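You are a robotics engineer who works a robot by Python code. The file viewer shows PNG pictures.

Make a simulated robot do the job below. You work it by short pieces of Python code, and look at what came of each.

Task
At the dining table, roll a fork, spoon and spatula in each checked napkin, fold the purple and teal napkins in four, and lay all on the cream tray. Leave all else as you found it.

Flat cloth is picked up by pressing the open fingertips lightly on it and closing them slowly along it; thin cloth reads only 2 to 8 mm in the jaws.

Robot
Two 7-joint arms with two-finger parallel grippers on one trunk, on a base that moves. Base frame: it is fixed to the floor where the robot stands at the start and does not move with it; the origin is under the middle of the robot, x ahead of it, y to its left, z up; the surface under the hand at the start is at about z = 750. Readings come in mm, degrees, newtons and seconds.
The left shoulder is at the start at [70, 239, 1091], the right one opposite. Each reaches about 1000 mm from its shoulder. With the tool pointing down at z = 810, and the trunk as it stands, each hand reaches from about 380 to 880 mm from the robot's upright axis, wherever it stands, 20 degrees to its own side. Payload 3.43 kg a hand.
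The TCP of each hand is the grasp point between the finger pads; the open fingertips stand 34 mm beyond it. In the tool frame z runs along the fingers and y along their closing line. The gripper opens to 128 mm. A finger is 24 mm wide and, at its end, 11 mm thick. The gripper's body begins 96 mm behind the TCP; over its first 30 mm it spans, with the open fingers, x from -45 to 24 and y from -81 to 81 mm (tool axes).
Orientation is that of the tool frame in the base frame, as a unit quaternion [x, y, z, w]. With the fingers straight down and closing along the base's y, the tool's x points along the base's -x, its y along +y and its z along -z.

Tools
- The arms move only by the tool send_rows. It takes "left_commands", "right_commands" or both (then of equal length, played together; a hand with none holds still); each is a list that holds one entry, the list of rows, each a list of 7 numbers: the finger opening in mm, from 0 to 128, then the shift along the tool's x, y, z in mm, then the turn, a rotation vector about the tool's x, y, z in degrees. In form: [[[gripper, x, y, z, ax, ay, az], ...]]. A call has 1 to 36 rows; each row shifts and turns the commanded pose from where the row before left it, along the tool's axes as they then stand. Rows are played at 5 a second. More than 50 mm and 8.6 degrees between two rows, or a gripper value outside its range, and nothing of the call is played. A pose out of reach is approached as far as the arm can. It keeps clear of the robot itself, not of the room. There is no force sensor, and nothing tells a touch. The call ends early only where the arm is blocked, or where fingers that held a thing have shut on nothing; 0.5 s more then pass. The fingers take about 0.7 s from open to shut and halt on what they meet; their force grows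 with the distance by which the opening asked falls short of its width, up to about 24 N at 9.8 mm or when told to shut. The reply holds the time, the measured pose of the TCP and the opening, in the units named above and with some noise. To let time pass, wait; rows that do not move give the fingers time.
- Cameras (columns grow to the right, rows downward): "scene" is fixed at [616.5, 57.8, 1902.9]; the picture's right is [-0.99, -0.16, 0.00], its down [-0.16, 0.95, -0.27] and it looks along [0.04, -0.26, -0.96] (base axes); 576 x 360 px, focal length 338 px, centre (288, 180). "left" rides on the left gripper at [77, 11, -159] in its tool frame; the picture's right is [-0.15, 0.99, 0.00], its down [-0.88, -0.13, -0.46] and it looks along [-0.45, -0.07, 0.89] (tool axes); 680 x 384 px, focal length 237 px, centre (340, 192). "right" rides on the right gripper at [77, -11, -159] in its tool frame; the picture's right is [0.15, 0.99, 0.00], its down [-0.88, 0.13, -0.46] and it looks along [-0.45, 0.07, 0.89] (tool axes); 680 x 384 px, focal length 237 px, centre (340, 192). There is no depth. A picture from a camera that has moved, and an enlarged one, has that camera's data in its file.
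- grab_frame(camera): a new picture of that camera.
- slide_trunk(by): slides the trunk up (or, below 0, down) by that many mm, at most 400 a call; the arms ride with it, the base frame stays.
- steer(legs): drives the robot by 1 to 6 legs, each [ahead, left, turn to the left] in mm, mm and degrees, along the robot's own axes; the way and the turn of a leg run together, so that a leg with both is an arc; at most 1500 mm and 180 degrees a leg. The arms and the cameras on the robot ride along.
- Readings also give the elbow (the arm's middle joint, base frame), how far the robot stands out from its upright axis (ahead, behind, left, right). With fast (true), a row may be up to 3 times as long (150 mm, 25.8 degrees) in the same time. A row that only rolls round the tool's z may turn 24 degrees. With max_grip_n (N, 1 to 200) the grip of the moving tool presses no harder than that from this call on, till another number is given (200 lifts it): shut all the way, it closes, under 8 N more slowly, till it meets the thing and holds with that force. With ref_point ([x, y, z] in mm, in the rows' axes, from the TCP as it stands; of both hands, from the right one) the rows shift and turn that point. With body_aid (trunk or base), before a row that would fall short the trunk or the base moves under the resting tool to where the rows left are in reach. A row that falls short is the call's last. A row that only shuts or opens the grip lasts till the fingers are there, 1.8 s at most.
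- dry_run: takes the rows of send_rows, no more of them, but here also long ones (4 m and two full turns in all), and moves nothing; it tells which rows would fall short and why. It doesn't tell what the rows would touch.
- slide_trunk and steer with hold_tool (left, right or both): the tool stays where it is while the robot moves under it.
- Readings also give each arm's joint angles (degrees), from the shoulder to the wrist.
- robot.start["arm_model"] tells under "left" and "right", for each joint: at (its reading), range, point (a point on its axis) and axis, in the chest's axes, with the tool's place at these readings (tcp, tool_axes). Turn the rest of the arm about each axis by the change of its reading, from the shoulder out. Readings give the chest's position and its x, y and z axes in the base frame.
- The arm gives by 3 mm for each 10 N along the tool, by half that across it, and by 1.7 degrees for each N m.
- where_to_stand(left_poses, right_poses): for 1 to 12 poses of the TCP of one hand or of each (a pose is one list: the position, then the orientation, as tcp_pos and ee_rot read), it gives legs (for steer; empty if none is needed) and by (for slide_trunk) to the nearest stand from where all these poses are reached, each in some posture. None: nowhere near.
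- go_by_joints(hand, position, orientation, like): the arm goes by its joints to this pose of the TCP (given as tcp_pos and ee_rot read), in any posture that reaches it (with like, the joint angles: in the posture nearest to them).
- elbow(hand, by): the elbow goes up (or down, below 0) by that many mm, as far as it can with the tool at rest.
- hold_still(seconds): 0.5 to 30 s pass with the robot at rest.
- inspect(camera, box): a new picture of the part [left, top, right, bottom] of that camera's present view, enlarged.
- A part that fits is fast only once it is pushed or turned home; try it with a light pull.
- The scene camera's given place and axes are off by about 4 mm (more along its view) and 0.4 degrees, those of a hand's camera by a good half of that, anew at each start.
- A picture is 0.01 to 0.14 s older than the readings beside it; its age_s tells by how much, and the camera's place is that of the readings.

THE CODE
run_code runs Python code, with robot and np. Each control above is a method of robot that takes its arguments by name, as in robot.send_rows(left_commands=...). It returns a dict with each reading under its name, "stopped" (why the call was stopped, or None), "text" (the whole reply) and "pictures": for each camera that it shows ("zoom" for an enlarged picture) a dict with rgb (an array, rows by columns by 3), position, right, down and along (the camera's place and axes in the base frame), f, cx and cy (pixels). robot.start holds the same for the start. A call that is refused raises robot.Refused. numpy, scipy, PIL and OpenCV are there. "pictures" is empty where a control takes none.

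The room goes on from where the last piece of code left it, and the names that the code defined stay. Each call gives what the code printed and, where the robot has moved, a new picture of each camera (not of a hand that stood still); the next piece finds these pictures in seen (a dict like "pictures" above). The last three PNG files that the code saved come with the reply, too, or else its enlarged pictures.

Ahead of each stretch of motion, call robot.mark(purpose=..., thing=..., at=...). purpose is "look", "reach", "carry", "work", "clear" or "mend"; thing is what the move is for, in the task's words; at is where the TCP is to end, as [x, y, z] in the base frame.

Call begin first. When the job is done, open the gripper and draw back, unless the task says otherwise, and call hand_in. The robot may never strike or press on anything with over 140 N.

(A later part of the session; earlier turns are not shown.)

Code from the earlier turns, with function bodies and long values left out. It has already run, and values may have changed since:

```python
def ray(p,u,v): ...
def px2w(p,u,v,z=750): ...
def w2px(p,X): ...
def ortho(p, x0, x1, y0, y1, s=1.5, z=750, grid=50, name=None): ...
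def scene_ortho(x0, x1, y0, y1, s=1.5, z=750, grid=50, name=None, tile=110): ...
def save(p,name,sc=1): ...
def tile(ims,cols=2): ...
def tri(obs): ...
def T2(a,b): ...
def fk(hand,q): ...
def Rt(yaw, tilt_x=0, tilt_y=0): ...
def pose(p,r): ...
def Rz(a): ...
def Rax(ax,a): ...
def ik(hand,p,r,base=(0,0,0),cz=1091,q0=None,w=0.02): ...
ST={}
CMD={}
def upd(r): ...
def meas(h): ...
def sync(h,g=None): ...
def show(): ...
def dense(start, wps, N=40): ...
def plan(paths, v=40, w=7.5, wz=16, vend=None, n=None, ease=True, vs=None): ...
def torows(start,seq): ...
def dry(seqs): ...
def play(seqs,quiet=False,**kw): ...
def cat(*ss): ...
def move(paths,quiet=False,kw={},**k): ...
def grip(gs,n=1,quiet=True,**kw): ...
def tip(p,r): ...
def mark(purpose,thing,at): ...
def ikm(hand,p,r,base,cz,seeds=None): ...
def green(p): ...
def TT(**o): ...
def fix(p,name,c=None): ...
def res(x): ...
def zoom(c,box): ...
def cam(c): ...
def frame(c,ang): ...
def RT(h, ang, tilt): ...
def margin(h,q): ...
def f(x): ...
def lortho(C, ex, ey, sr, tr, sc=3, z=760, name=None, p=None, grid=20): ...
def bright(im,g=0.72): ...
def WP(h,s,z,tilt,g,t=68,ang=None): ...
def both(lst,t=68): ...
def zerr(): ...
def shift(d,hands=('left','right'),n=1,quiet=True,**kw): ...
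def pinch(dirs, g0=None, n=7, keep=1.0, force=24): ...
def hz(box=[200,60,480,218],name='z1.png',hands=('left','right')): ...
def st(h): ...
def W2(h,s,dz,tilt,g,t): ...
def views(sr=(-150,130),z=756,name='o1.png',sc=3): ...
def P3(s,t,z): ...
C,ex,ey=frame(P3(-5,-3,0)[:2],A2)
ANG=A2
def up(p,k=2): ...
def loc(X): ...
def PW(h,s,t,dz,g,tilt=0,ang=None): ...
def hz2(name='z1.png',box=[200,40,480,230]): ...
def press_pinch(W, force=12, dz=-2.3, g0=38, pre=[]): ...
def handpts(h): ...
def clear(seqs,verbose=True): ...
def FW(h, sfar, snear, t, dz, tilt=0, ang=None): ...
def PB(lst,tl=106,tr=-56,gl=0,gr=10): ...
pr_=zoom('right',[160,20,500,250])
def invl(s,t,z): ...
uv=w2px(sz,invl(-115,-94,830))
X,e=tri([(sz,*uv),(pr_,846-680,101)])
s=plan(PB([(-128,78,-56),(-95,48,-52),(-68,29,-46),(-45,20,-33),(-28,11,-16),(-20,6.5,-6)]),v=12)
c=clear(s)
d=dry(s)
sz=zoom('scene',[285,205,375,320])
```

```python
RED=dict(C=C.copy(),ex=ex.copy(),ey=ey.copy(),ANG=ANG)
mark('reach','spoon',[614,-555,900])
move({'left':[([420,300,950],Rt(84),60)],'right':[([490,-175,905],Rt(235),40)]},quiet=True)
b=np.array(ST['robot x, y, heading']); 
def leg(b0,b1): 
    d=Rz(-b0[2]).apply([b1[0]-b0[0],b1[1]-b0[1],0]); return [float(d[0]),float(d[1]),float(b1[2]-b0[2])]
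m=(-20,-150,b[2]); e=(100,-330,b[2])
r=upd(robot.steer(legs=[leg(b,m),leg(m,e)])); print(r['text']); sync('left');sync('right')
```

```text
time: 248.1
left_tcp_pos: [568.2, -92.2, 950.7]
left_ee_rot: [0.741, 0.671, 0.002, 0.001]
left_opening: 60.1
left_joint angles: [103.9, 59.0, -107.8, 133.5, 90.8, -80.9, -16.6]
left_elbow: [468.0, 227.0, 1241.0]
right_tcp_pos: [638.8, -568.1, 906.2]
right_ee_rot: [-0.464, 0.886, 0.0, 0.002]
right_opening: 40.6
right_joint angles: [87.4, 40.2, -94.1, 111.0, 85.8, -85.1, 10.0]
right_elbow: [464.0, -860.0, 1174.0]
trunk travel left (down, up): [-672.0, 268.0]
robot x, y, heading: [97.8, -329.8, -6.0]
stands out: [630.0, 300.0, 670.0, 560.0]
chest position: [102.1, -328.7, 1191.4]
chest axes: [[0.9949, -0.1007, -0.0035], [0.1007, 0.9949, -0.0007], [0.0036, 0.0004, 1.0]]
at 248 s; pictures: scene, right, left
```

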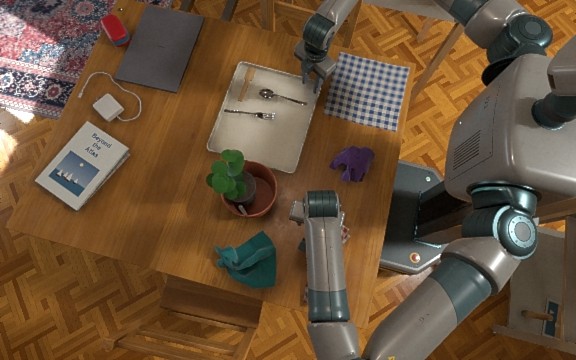

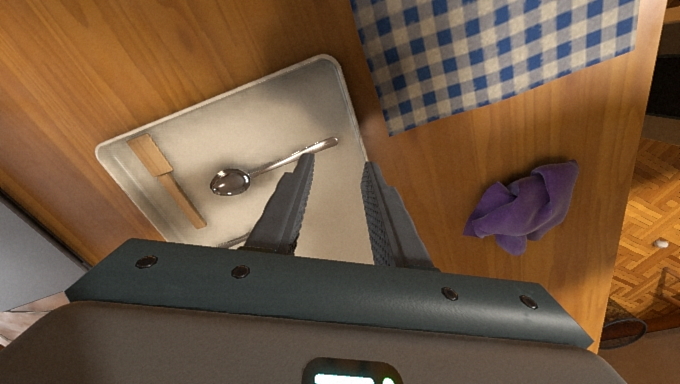

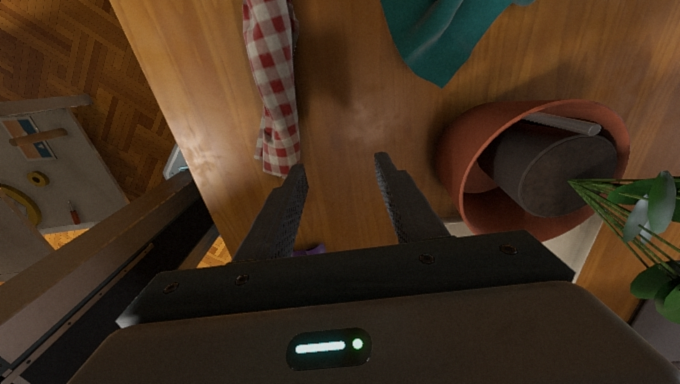

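```python
C,ex,ey=frame((461,-665.6),-6.0); ANG=-6.0
hS=np.array([642.8,-564.8]); nS=np.array([769.1,-574.4]); d=(nS-hS)/np.linalg.norm(nS-hS); yawS=np.degrees(np.arctan2(-d[1],-d[0]))%360
g2=np.r_[hS+100*d,760+34]
move({'right':[(g2+[-25,0,85],Rt(190),34),(g2+[0,0,40],Rt(yawS),30)]},v=35)
p=cam('right'); ortho(p,620,960,-720,-440,3,z=766,grid=20,name='o1.png'); print(g2,yawS)
sz=zoom('scene',[310,40,430,140]); lortho(C,ex,ey,(-200,130),(-170,170),2.5,751,'o2.png',p=sz);
```

```text
left [568.6 -92.2 950.5] err [ 0.4  0.  -0.2] rot err 0.2 open 60.1 z [ 0.  0. -1.] x [0.1 1.  0. ] q [104, 59, -108, 134, 91, -81, -17] elb [468.0, 227.0, 1241.0]
right [ 742.9 -572.7  833.7] err [ 0.4 -0.3 -0.3] rot err 0.3 open 31.4 z [-0. -0. -1.] x [-1.    0.08  0.  ] q [81, 31, -93, 86, 82, -81, 54] elb [500.0, -805.0, 1128.0]
t 250.6 base [97.7, -329.8, -6.0] chest [102.8, -328.8, 1191.4] stopped None
[ 742.5123735  -572.37908777  794.        ] 175.6533343941033
at 251 s; pictures: scene, right, o1.png, o2.png
```

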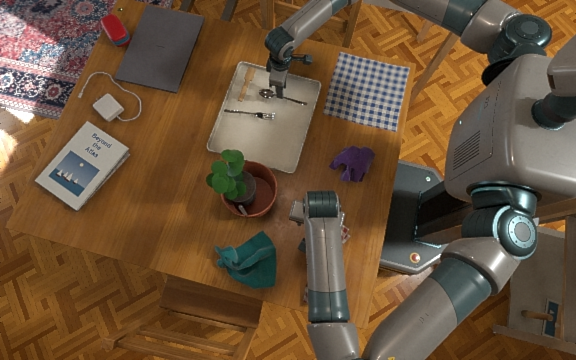

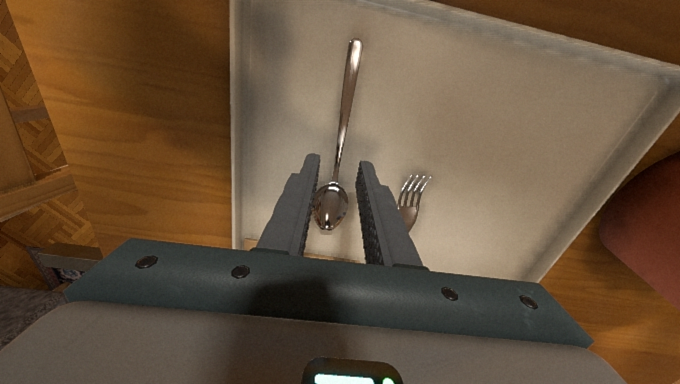

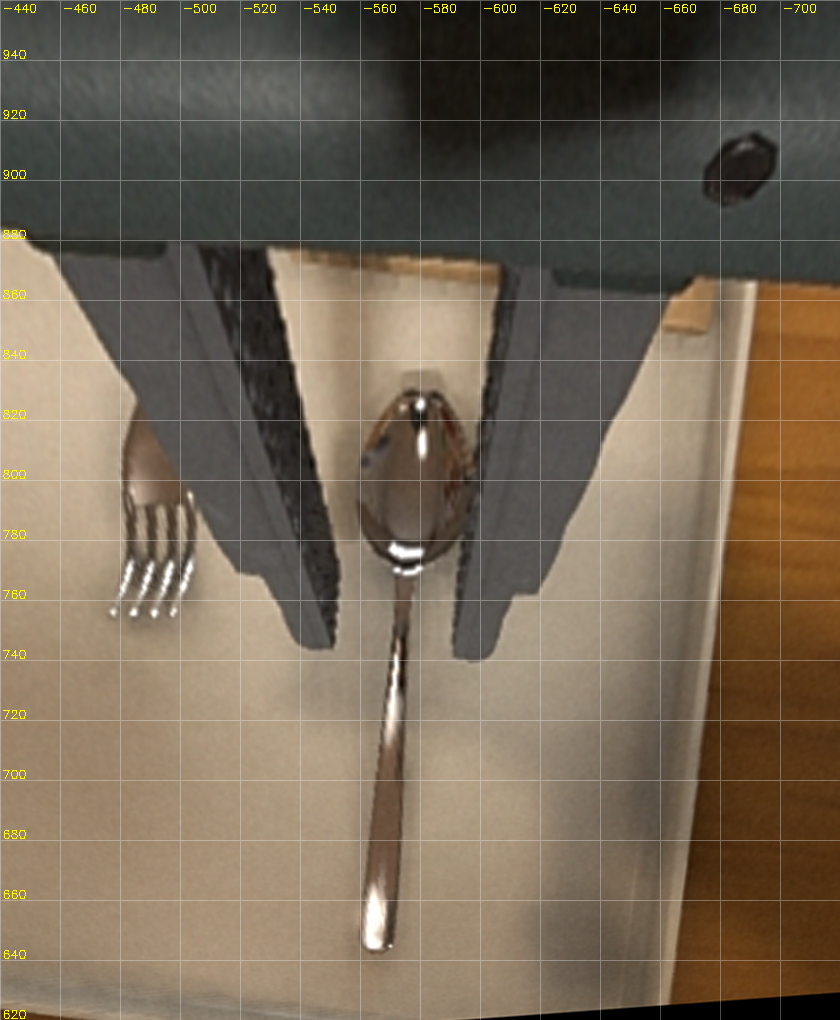

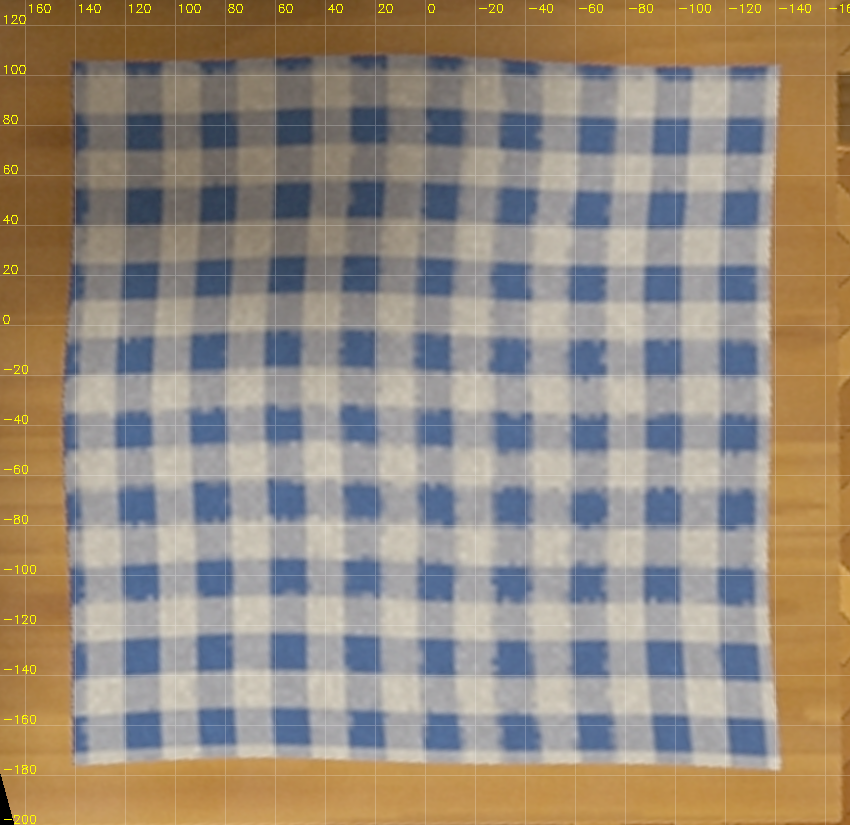

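```python
C=C+2*ey
move({'right':[(g2+[0,0,8],Rt(yawS),25),(g2,Rt(yawS),22)]},vs=[25,10],quiet=True)
grip({'right':0},n=4,max_grip_n=12); print(ST['right_opening']); assert 3<ST['right_opening']<10
w=lambda dz,g=0: PW('right',-11.3,21,dz,g,0,ANG-2.6)
s=plan({'right':[(g2+[-8,0,55],Rt(yawS),0),([600,-610,865],Rt(220),0),w(50),w(22),w(10.5)]},vs=[28,42,42,25,10])
dry(s); mark('carry','spoon',w(10.5)[0]); play(s,quiet=True); print(zerr())
mark('clear','spoon',w(60)[0]); grip({'right':22},n=2)
hF=np.array([947.4,-487.8]); nF=np.array([833,-488.0]); d=(nF-hF)/np.linalg.norm(nF-hF); yawF=np.degrees(np.arctan2(d[1],d[0]))%360
g3=np.r_[hF+92*d,757.3+34]+[0,0.5,0]
s=plan({'right':[w(55,26),([640,-580,875],Rt(220),30),(g3+[-40,-10,70],Rt(188),30),(g3+[0,0,38],Rt(yawF),30)]},vs=[28,42,42,30])
dry(s); mark('reach','fork',g3); play(s)
p=cam('right'); ortho(p,730,970,-580,-400,3,z=764,grid=20,name='o1.png'); print(g3)
sz=zoom('scene',[310,40,430,140]); lortho(C,ex,ey,(-80,130),(-170,170),3,762,'o2.png',p=sz);
```

```text
6.6
DRY: every row is in reach
{'left': (np.float64(916.7), np.float64(0.0)), 'right': (np.float64(757.8), np.float64(0.1))}
DRY: every row is in reach
left [568.6 -91.9 950.4] err [ 0.4  0.3 -0.3] rot err 0.2 open 60.1 z [ 0.  0. -1.] x [0.1 1.  0. ] q [104, 59, -108, 134, 91, -81, -16] elb [468.0, 227.0, 1242.0]
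right [ 856.  -488.4  828.4] err [ 0.6 -0.9 -0.9] rot err 0.3 open 29.0 z [-0. -0. -1.] x [-1.  0.  0.] q [81, 9, -93, 49, 86, -81, 35] elb [560.0, -652.0, 1124.0]
t 262.7 base [97.7, -329.8, -6.0] chest [103.1, -328.2, 1191.6] stopped None
[ 855.40014059 -487.46083892  791.3       ]
at 263 s; pictures: scene, right, o1.png, o2.png
```

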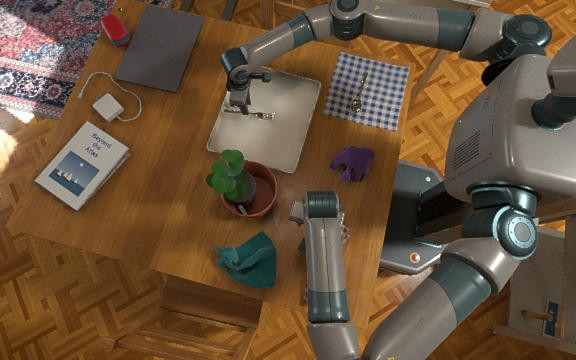

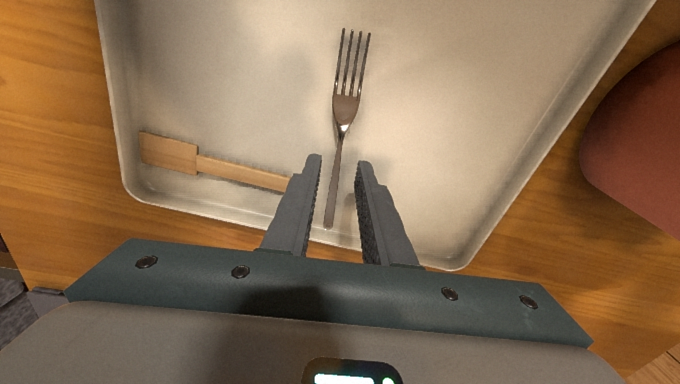

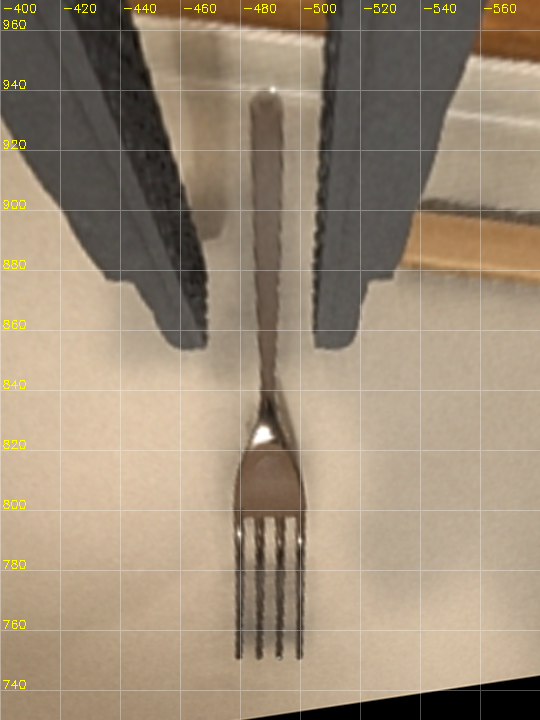

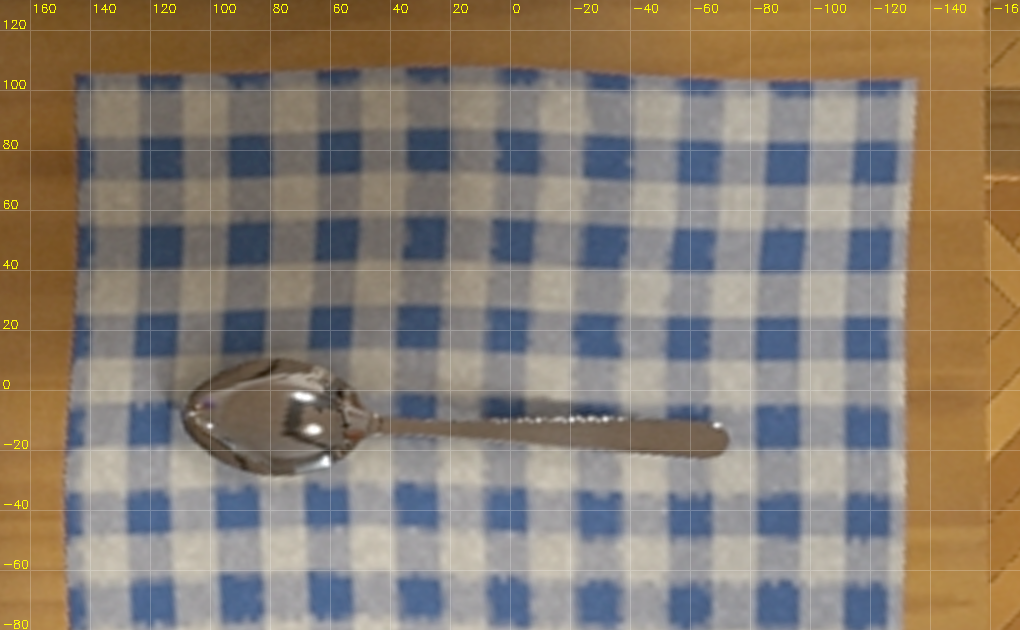

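```python
g3=g3+[0,-0.6,0.3]
move({'right':[(g3+[0,0,8],Rt(yawF),25),(g3,Rt(yawF),22)]},vs=[25,10],quiet=True)
grip({'right':0},n=4,max_grip_n=12); print(ST['right_opening']); assert 3<ST['right_opening']<10
w=lambda dz,g=0: PW('right',10.5,-12,dz,g,0,ANG-4.6)
s=plan({'right':[(g3+[-10,0,55],Rt(yawF),0),([660,-590,870],Rt(220),0),w(52),w(24),w(8.3)]},vs=[28,42,42,25,9])
mark('carry','fork',w(8.3)[0]); play(s,quiet=True); print(zerr())
mark('clear','fork',w(60)[0]); grip({'right':15},n=2)
hP=np.array([893.8,-534.3]); bP=np.array([877.6,-683.6]); d=(bP-hP)/np.linalg.norm(bP-hP); yawP=np.degrees(np.arctan2(d[1],d[0]))%360
g4=np.r_[hP+68*d,755.5+34]; print(g4,yawP)
s=plan({'right':[w(55,20),([680,-630,870],Rt(262),30),(g4+[-35,0,65],Rt(yawP),32),(g4+[0,0,36],Rt(yawP),32)]},vs=[25,42,42,28])
dry(plan({'right':[(g4+[0,0,36],Rt(yawP),32),(g4,Rt(yawP),32)]})); mark('reach','spatula',g4); play(s)
p=cam('right'); ortho(p,820,950,-710,-500,4,z=760,grid=10,name='o1.png')
sz=zoom('scene',[310,40,430,140]); lortho(C,ex,ey,(-80,130),(-170,170),3,762,'o2.png',p=sz);
```

```text
6.9
{'left': (np.float64(916.7), np.float64(0.0)), 'right': (np.float64(755.1), np.float64(-0.4))}
[ 886.46462297 -601.90319699  789.5       ] 263.8072711451217
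DRY: every row is in reach
left [568.6 -92.  950.5] err [ 0.4  0.2 -0.2] rot err 0.2 open 60.1 z [ 0.  0. -1.] x [0.1 1.  0. ] q [104, 59, -108, 134, 91, -81, -17] elb [467.0, 228.0, 1241.0]
right [ 886.7 -603.   824.8] err [ 0.2 -1.1 -0.7] rot err 0.2 open 31.7 z [-0.  0. -1.] x [-0.11 -0.99  0.  ] q [81, 12, -94, 34, 90, -80, -66] elb [557.0, -671.0, 1124.0]
t 274.5 base [97.7, -329.8, -6.0] chest [103.1, -328.6, 1191.1] stopped None
at 275 s; pictures: scene, right, o1.png, o2.png
```

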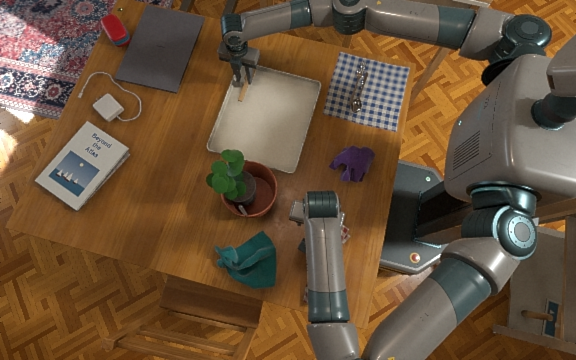

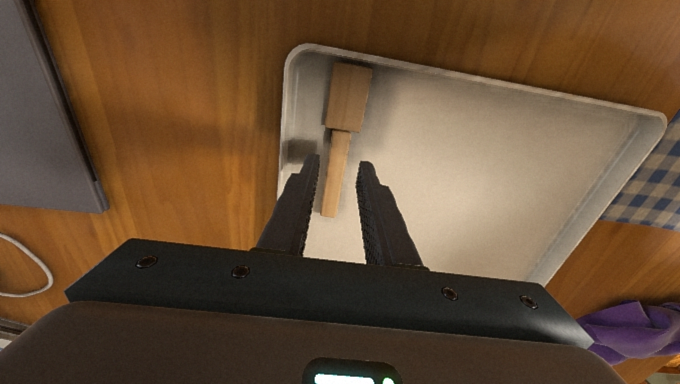

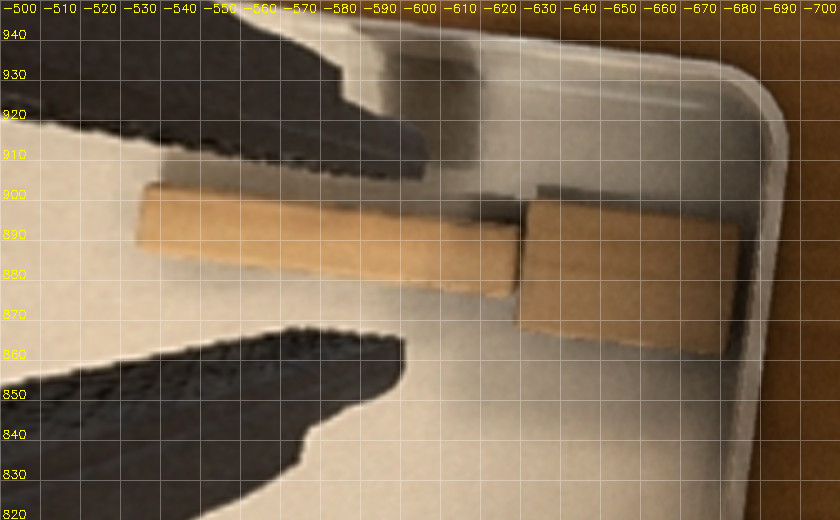

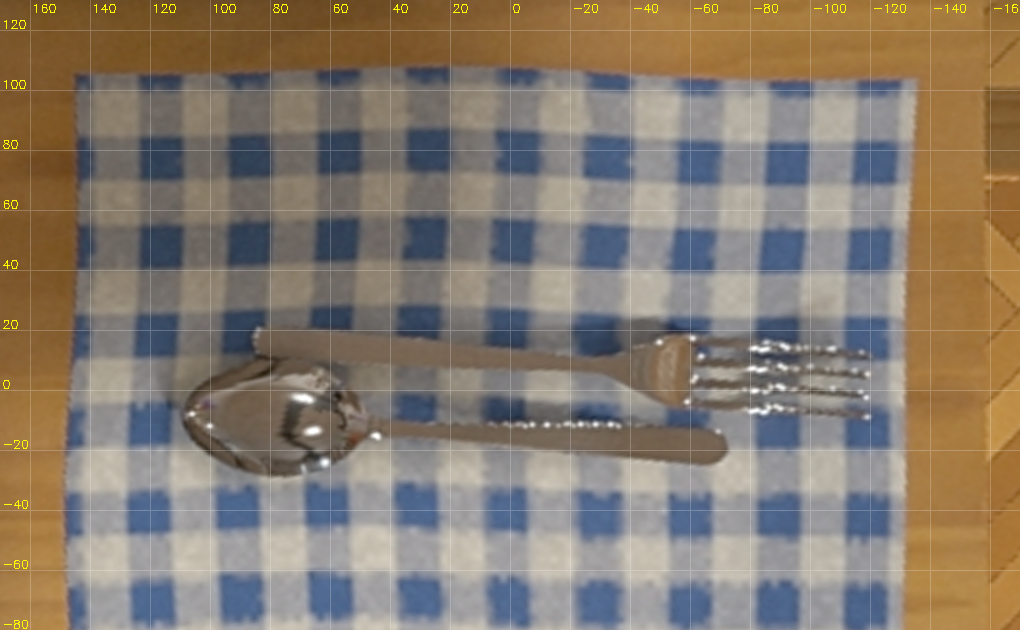

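```python
g4=g4+[1.2,0.5,0.3]
move({'right':[(g4+[0,0,8],Rt(yawP),30),(g4,Rt(yawP),29)]},vs=[22,8],quiet=True)
grip({'right':8},n=5,max_grip_n=8); print(ST['right_opening']); assert 14<ST['right_opening']<20
sp=bright(zoom('right',[230,0,450,230])['rgb'])
w=lambda dz,g=8: PW('right',-1,-12,dz,g,0,ANG-2)
mark('carry','spatula',w(18)[0])
move({'right':[(g4+[-12,0,55],Rt(yawP),8),([680,-640,865],Rt(263),8),w(60)]},vs=[25,42,42])
p=cam('right'); ortho(p,-900,600,-1500,300,0.55,z=0,grid=100,name='o1.png')
ortho(cam('scene'),-900,600,-1500,300,0.55,z=0,grid=100,name='o2.png'); save(sp,'z1.png')
```

```text
17.5
left [568.7 -93.  950.6] err [ 0.5 -0.8 -0.1] rot err 0.2 open 60.1 z [ 0.  0. -1.] x [0.1 1.  0. ] q [104, 59, -108, 133, 91, -81, -17] elb [468.0, 227.0, 1242.0]
right [ 457.1 -676.9  840.6] err [-1.9 -1.5 -0.6] rot err 0.2 open 17.5 z [-0. -0. -1.] x [-0.14 -0.99  0.  ] q [80, 66, -102, 138, 71, -79, -13] elb [305.0, -970.0, 1151.0]
t 280.9 base [97.7, -329.8, -6.0] chest [101.5, -329.6, 1192.9] stopped None
at 281 s; pictures: scene, right, o1.png, o2.png, z1.png
```

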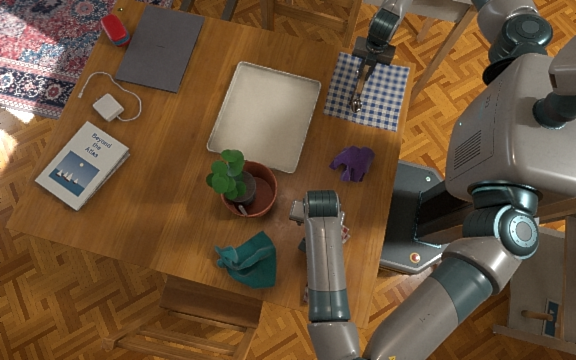

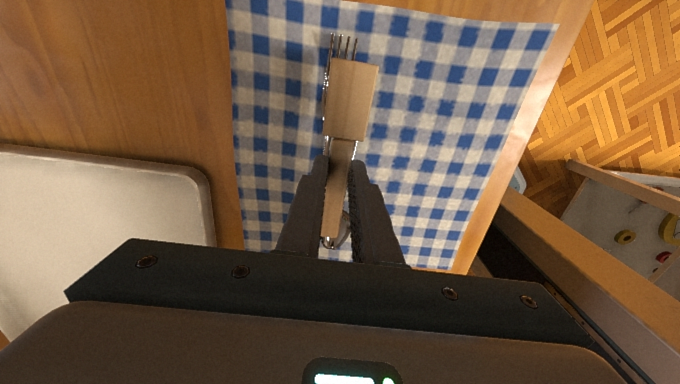

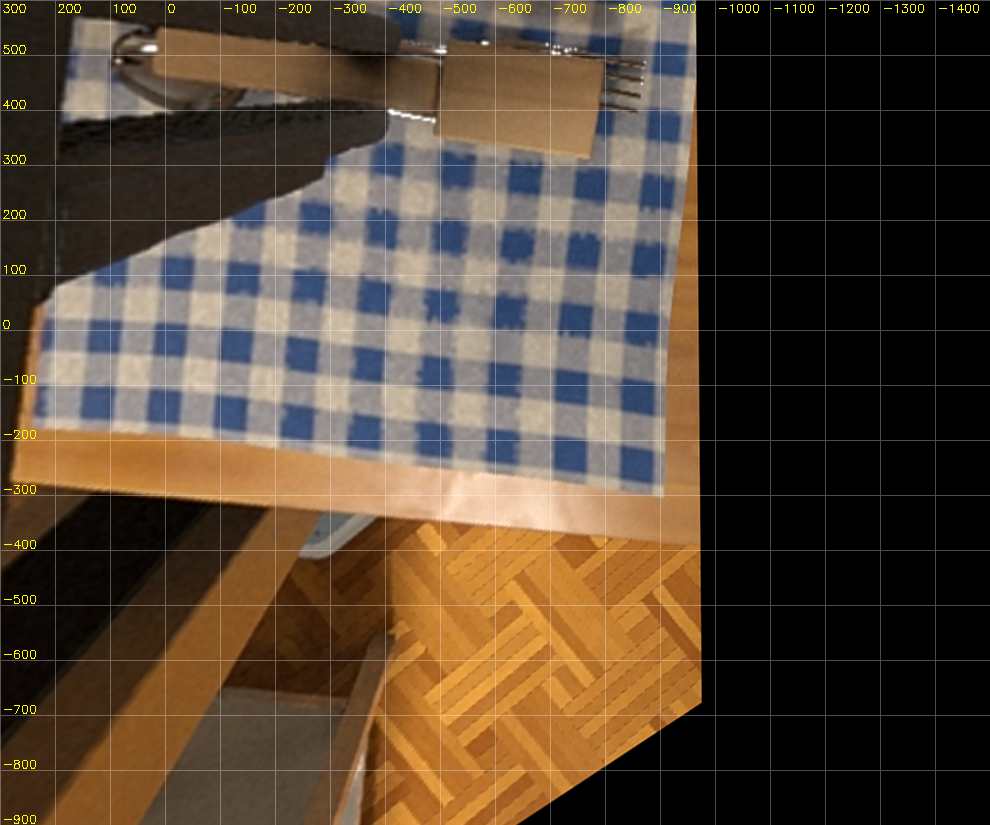

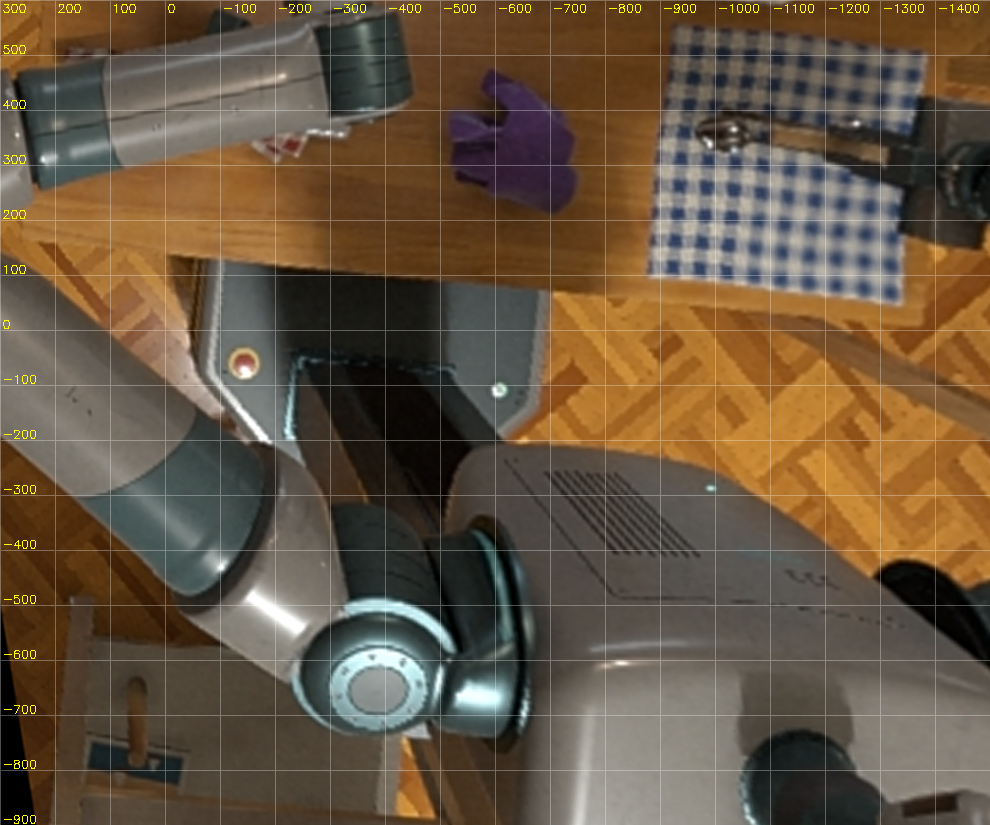

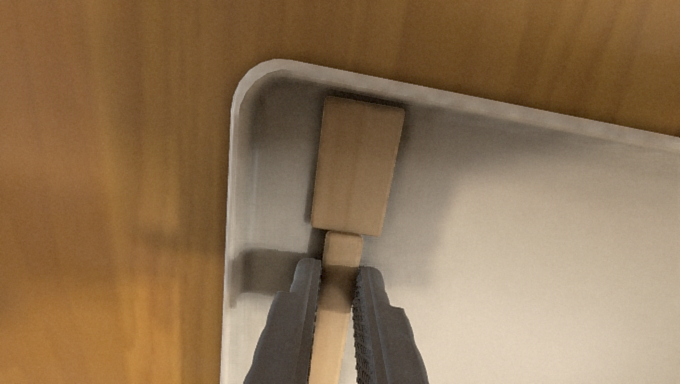

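```python
b=np.array(ST['robot x, y, heading']); m=(-95,-380,b[2]); e=(-118,-603,-6.0)
keep=list(CMD['right'])
r=upd(robot.steer(legs=[leg(b,m),leg(m,e)],hold_tool='right')); print(r['text']); sync('left');sync('right')
print(keep[0],CMD['right'][0])
p=cam('right'); lortho(C,ex,ey,(-80,130),(-160,60),3.5,752,'o1.png',p=p,grid=20);
```

```text
time: 290.2
left_tcp_pos: [352.0, -367.5, 950.6]
left_ee_rot: [0.742, 0.67, 0.001, 0.0]
left_opening: 60.1
left_joint angles: [104.0, 59.0, -107.8, 133.5, 90.9, -80.9, -16.6]
left_elbow: [252.0, -48.0, 1241.0]
right_tcp_pos: [457.5, -677.8, 840.9]
right_ee_rot: [-0.655, 0.755, -0.002, 0.0]
right_opening: 17.5
right_joint angles: [82.6, 17.4, -97.1, 96.0, 81.5, -81.6, -8.0]
right_elbow: [329.0, -988.0, 1133.0]
trunk travel left (down, up): [-671.0, 269.0]
robot x, y, heading: [-119.8, -602.9, -5.9]
stands out: [650.0, 300.0, 670.0, 400.0]
chest position: [-114.1, -603.6, 1190.9]
chest axes: [[0.9948, -0.1015, -0.0041], [0.1015, 0.9948, -0.0006], [0.0041, 0.0002, 1.0]]
[ 458.96019347 -675.44069049  841.2       ] [ 457.5 -677.8  840.9]
at 290 s; pictures: scene, left, o1.png
```

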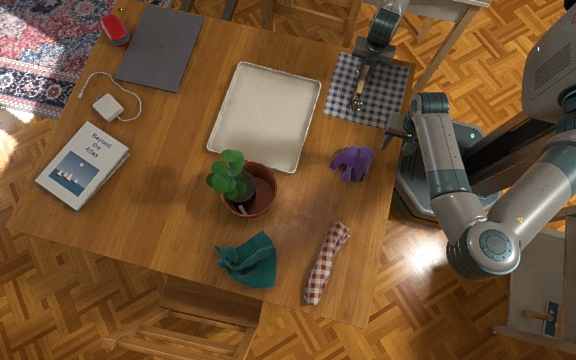

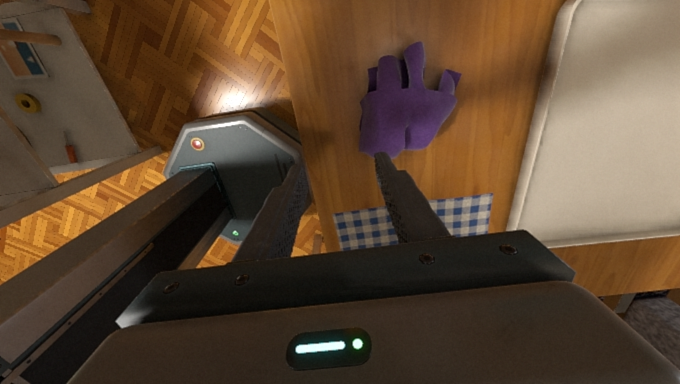

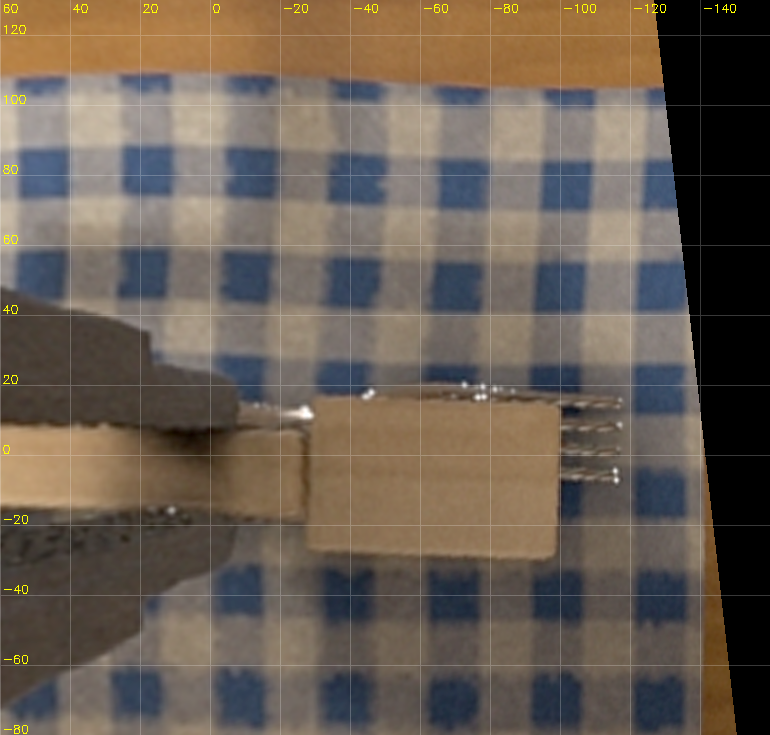

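```python
w=lambda dz,g=8: PW('right',1,-12,dz,g,0,ANG-2)
CMD['right'][2]=8
s=plan({'right':[w(50),w(34),w(18.5)],'left':[PW('left',0,200,110,45),PW('left',66,130,50,38),PW('left',76,120,35,36)]},vs=[42,35,9])
dry(s); mark('carry','spatula',w(18.5)[0]); play(s,quiet=True); print(zerr())
grip({'right':28},n=2)
mark('work','blue checked napkin',PW('right',-10,-112,28,0,45)[0])
s1=plan({'right':[PW('right',1,-12,44,30),PW('right',60,-90,44,36),PW('right',77,-112,16,36),PW('right',77,-112,3,36),PW('right',77,-112,-2.2,36)],
         'left':[PW('left',77,118,30,36),PW('left',78,114,24,36),PW('left',78,112,14,36),PW('left',78,112,3,36),PW('left',78,112,-2.2,36)]},vs=[25,45,30,12,5])
s2={h:[(s1[h][-1][0],s1[h][-1][1],g) for g in (36,32,28,24,20,16,12,8,3,0,0)] for h in s1}
play(cat(s1,s2),max_grip_n=12); print(zerr())
def PB2(lst,tl,tr,g=0): return {'left':[PW('left',s,tl,z,g,t) for s,z,t in lst],'right':[PW('right',s,tr,z,g,t) for s,z,t in lst]}
if min(ST['left_opening'],ST['right_opening'])>0.8:
    s=plan(PB2([(71,20,5),(50,39,18),(20,42,33),(-3,36,44),(-12,29,45)],112,-112),v=14)
    play(s)
sz=zoom('scene',[310,35,440,140]); lortho(C,ex,ey,(-190,130),(-170,170),2.5,775,'o2.png',p=sz); hz2(box=[160,60,520,264])
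```

```text
DRY: every row is in reach
{'left': (np.float64(786.5), np.float64(0.3)), 'right': (np.float64(765.6), np.float64(-0.1))}
left [ 551.5 -560.5  785.5] err [ 1.  -0.1  2.5] rot err 0.4 open 7.6 z [ 0.01 -0.   -1.  ] x [ 0.1   0.99 -0.  ] q [84, 22, -107, 82, 86, -69, -29] elb [392.0, -282.0, 1142.0]
right [ 528.1 -782.8  782.2] err [2.  0.2 3.2] rot err 0.2 open 6.9 z [ 0. -0. -1.] x [-0.11 -0.99 -0.  ] q [78, 23, -98, 81, 80, -76, -30] elb [307.0, -1027.0, 1107.0]
t 308.9 base [-119.8, -602.8, -5.9] chest [-114.3, -604.1, 1196.0] stopped None
{'left': (np.float64(751.5), np.float64(2.5)), 'right': (np.float64(748.2), np.float64(3.2))}
left [ 437.9 -548.4  804.1] err [ 0.8  0.1 -0.1] rot err 0.2 open 7.6 z [ 0.7  -0.08 -0.71] x [ 0.11  0.99 -0.  ] q [78, 28, -120, 128, 16, -88, 26] elb [371.0, -235.0, 1102.0]
right [ 415.6 -771.4  799.5] err [ 1.9 -0.2 -0.7] rot err 0.3 open 6.9 z [ 0.7  -0.07 -0.71] x [-0.11 -0.99 -0.  ] q [71, 31, -111, 128, 14, -90, 19] elb [262.0, -1080.0, 1059.0]
t 311.7 base [-119.8, -602.8, -5.9] chest [-114.2, -604.2, 1195.4] stopped None
at 312 s; pictures: scene, right, left, o2.png, z1.png
```

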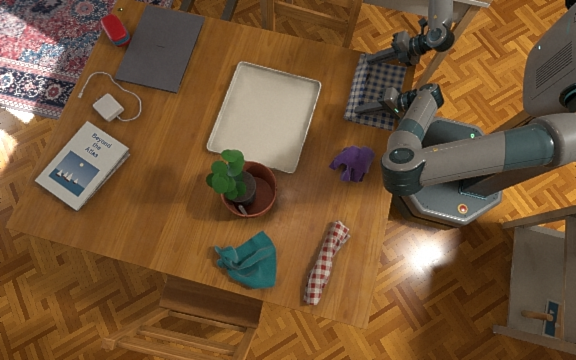

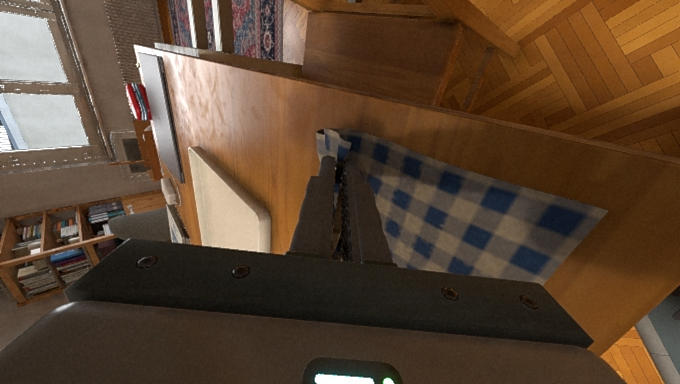

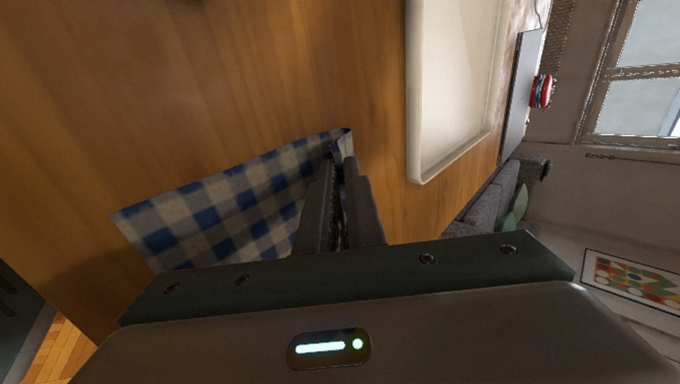

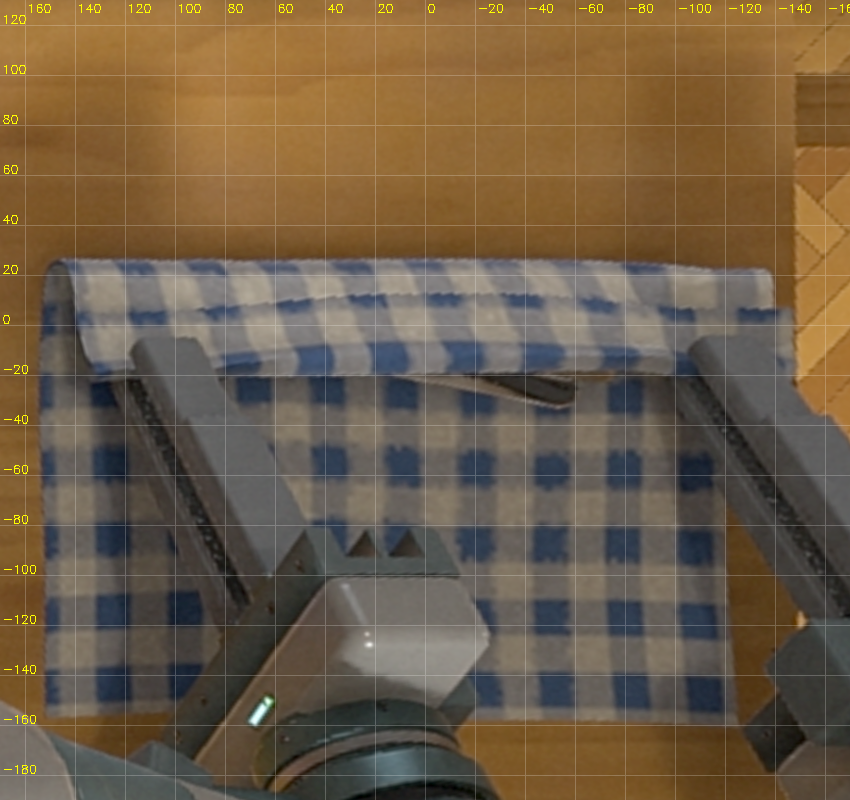

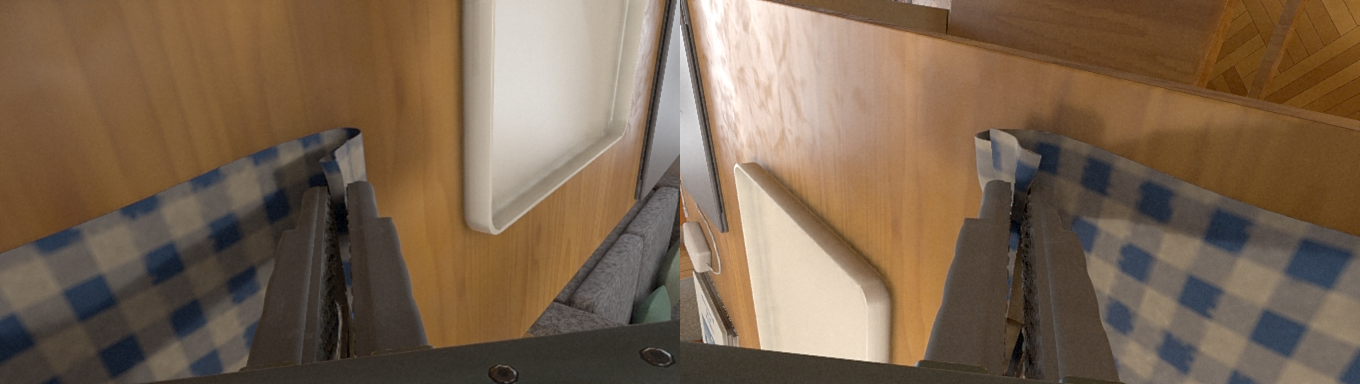

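```python
grip({'left':26,'right':26},n=2)
s=plan({'left':[PW('left',-40,112,48,34,44),PW('left',-35,115,68,60,22),FW('left',34,-38,120,45),FW('left',34,-38,121,15)],
        'right':[PW('right',-40,-112,48,34,44),PW('right',-35,-85,68,60,22),FW('right',34,-42,-56,45),FW('right',34,-42,-55,19.5)]},vs=[22,30,30,14])
mark('work','blue checked napkin',FW('right',-46,-120,-55,12)[0]); play(s); print(zerr())
hz2(box=[200,50,480,230])
sz=zoom('scene',[310,35,440,140]); lortho(C,ex,ey,(-190,130),(-170,170),2.5,772,'o2.png',p=sz);
```

```text
left [ 472.2 -543.3  800.2] err [ 0.3 -0.2  0. ] rot err 0.2 open 71.6 z [-0. -0. -1.] x [ 0.11  0.99 -0.  ] q [86, 28, -109, 100, 82, -70, -16] elb [381.0, -238.0, 1159.0]
right [ 452.9 -717.6  800.7] err [1.4 0.3 0. ] rot err 0.1 open 74.6 z [ 0.  0. -1.] x [-0.1  -0.99 -0.  ] q [77, 22, -96, 97, 76, -81, -13] elb [308.0, -1020.0, 1100.0]
t 314.9 base [-119.8, -602.8, -5.9] chest [-113.4, -603.9, 1195.8] stopped None
{'left': (np.float64(766.2), np.float64(0.0)), 'right': (np.float64(766.7), np.float64(0.0))}
at 315 s; pictures: scene, right, left, z1.png, o2.png
```

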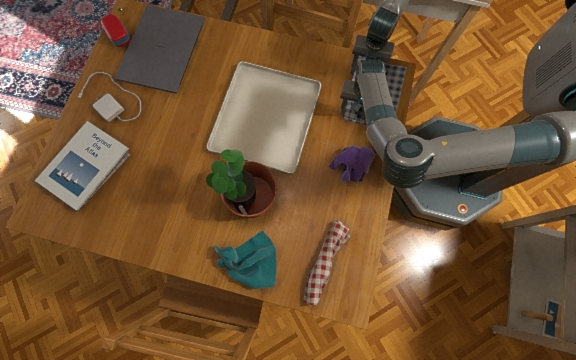

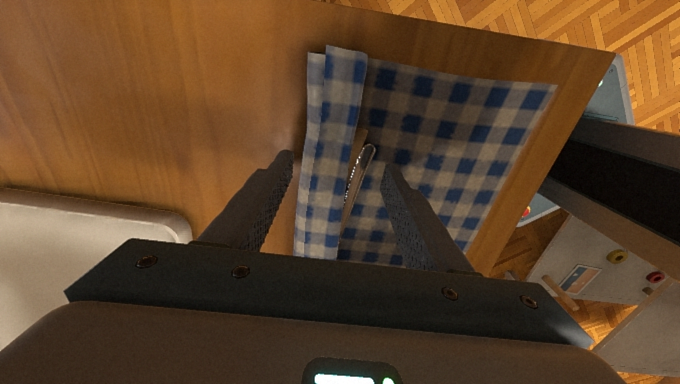

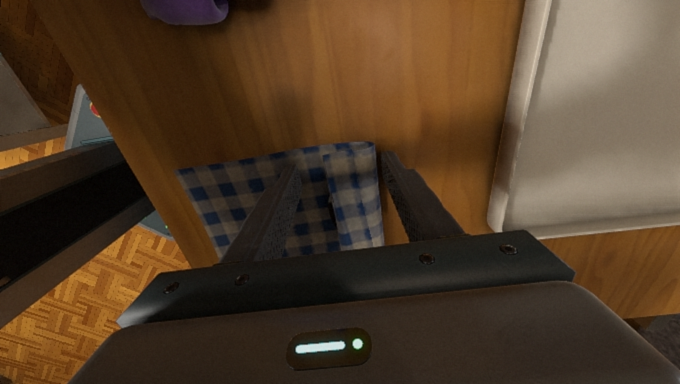

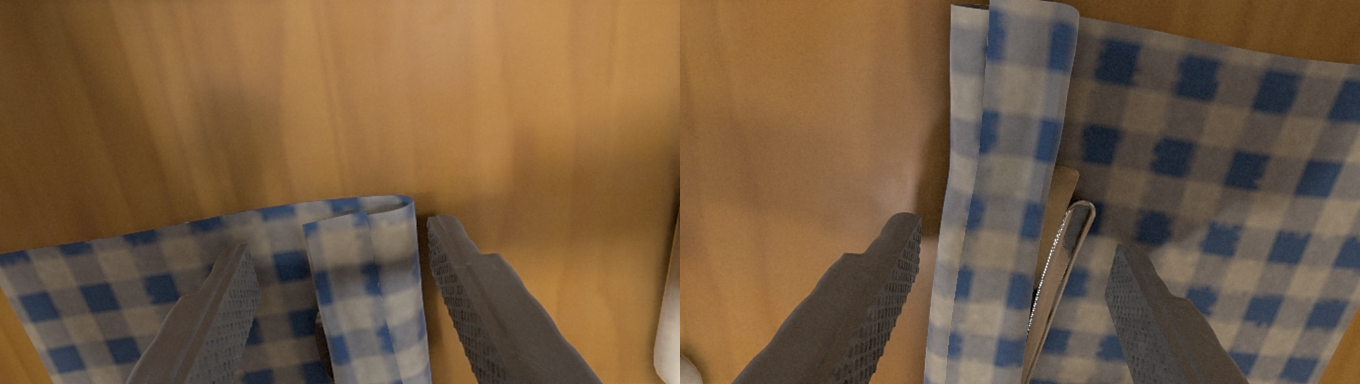

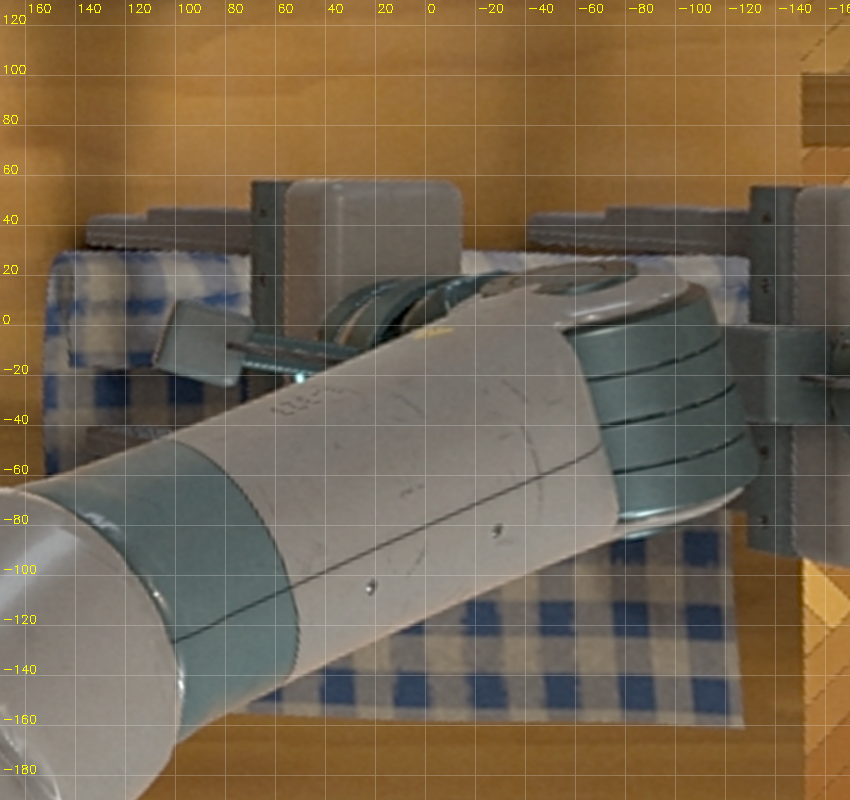

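```python
def SW(h,sf,t,z,g=72): return FW(h,sf,sf-g,t,z)
move({'left':[SW('left',18,121,14),SW('left',6,121,14),SW('left',-4,121,19),SW('left',-12,121,23)],'right':[SW('right',20,-55,19.5),SW('right',8,-55,20),SW('right',-3,-55,24),SW('right',-12,-55,28)]},v=7); print(zerr())
hz2(box=[200,50,480,230])
```

```text
left [ 426.9 -538.4  807.5] err [ 0.8 -0.1 -0.7] rot err 0.2 open 71.6 z [ 0. -0. -1.] x [ 0.11  0.99 -0.  ] q [86, 30, -110, 110, 79, -71, -8] elb [376.0, -223.0, 1161.0]
right [ 409.  -713.3  808.5] err [ 1.3 -0.  -0.7] rot err 0.1 open 71.6 z [ 0.  0. -1.] x [-0.1  -0.99 -0.  ] q [77, 24, -97, 106, 75, -82, -6] elb [304.0, -1032.0, 1103.0]
t 317.1 base [-119.8, -602.8, -5.9] chest [-113.7, -603.9, 1196.2] stopped None
{'left': (np.float64(773.5), np.float64(-0.7)), 'right': (np.float64(774.5), np.float64(-0.7))}
at 317 s; pictures: scene, right, left, z1.png
```

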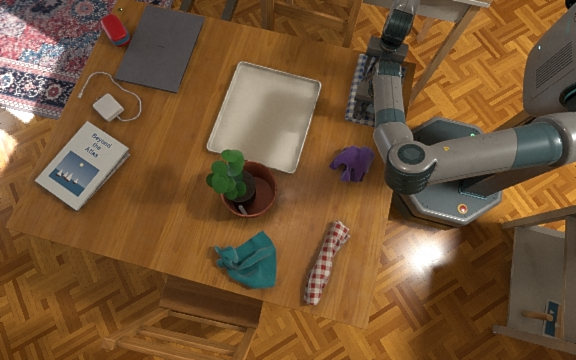

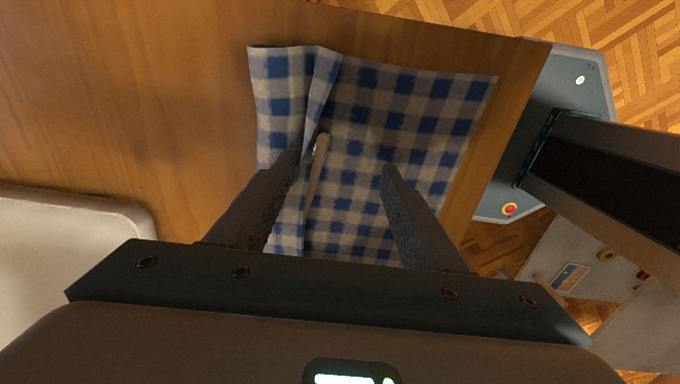

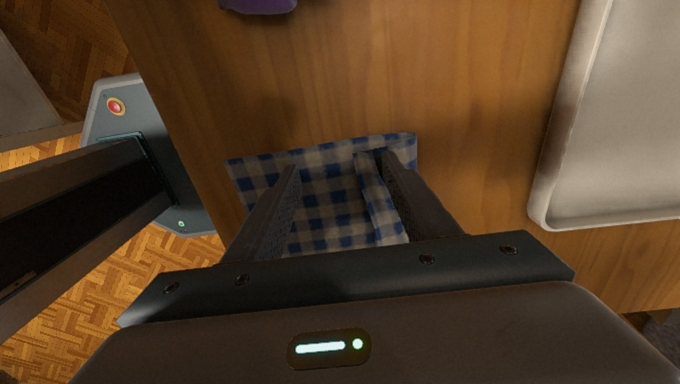

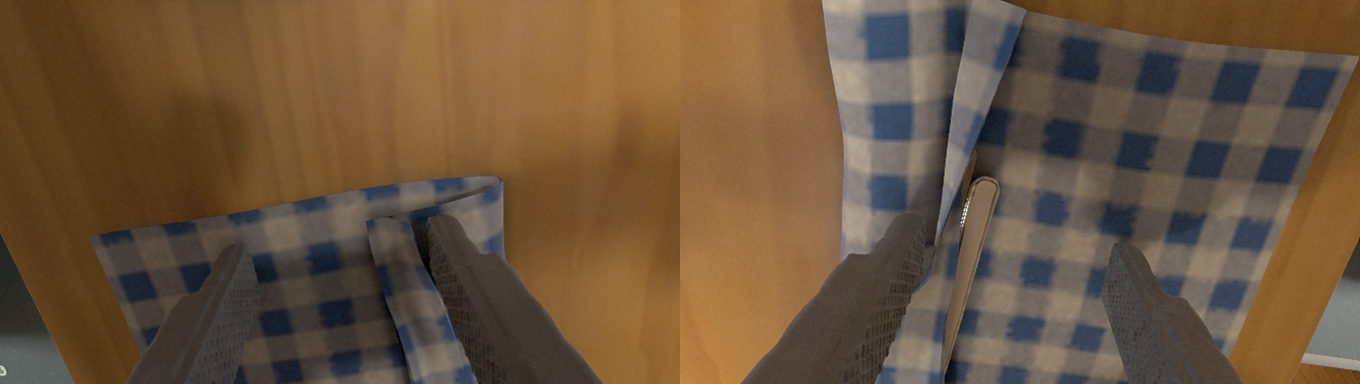

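```python
move({'left':[SW('left',-26,119,22),SW('left',-42,117,16),SW('left',-52,116,7)],'right':[SW('right',-26,-55,27),SW('right',-40,-55,21),SW('right',-47,-55,12)]},v=8,quiet=True); print(zerr())
a=[bright(zoom(h,[200,50,480,230])['rgb']) for h in('left','right')]
mark('reach','blue checked napkin',PW('right',-130,-110,0,36)[0])
move({'left':[SW('left',-62,116,22),PW('left',-128,114,28,36)],'right':[SW('right',-58,-62,26),PW('right',-131,-110,28,36)]},v=22)
save(tile(a),'z1.png')
sz=zoom('scene',[310,35,440,140]); lortho(C,ex,ey,(-190,80),(-170,170),2.5,768,'o2.png',p=sz); views((-200,60),751)
```

```text
{'left': (np.float64(758.2), np.float64(0.0)), 'right': (np.float64(759.2), np.float64(0.0))}
left [ 346.6 -536.8  813. ] err [ 0.8  0.1 -0.2] rot err 0.3 open 36.6 z [ 0. -0. -1.] x [ 0.1   0.99 -0.  ] q [86, 31, -111, 124, 74, -73, 6] elb [374.0, -217.0, 1159.0]
right [ 320.8 -759.3  808.8] err [ 1.4  0.  -0.4] rot err 0.2 open 36.3 z [ 0.  0. -1.] x [-0.1  -0.99 -0.  ] q [75, 33, -98, 124, 70, -83, 3] elb [267.0, -1091.0, 1096.0]
t 321.4 base [-119.8, -602.8, -5.9] chest [-114.0, -604.1, 1195.4] stopped None
at 321 s; pictures: scene, right, left, z1.png, o2.png, o1.png
```

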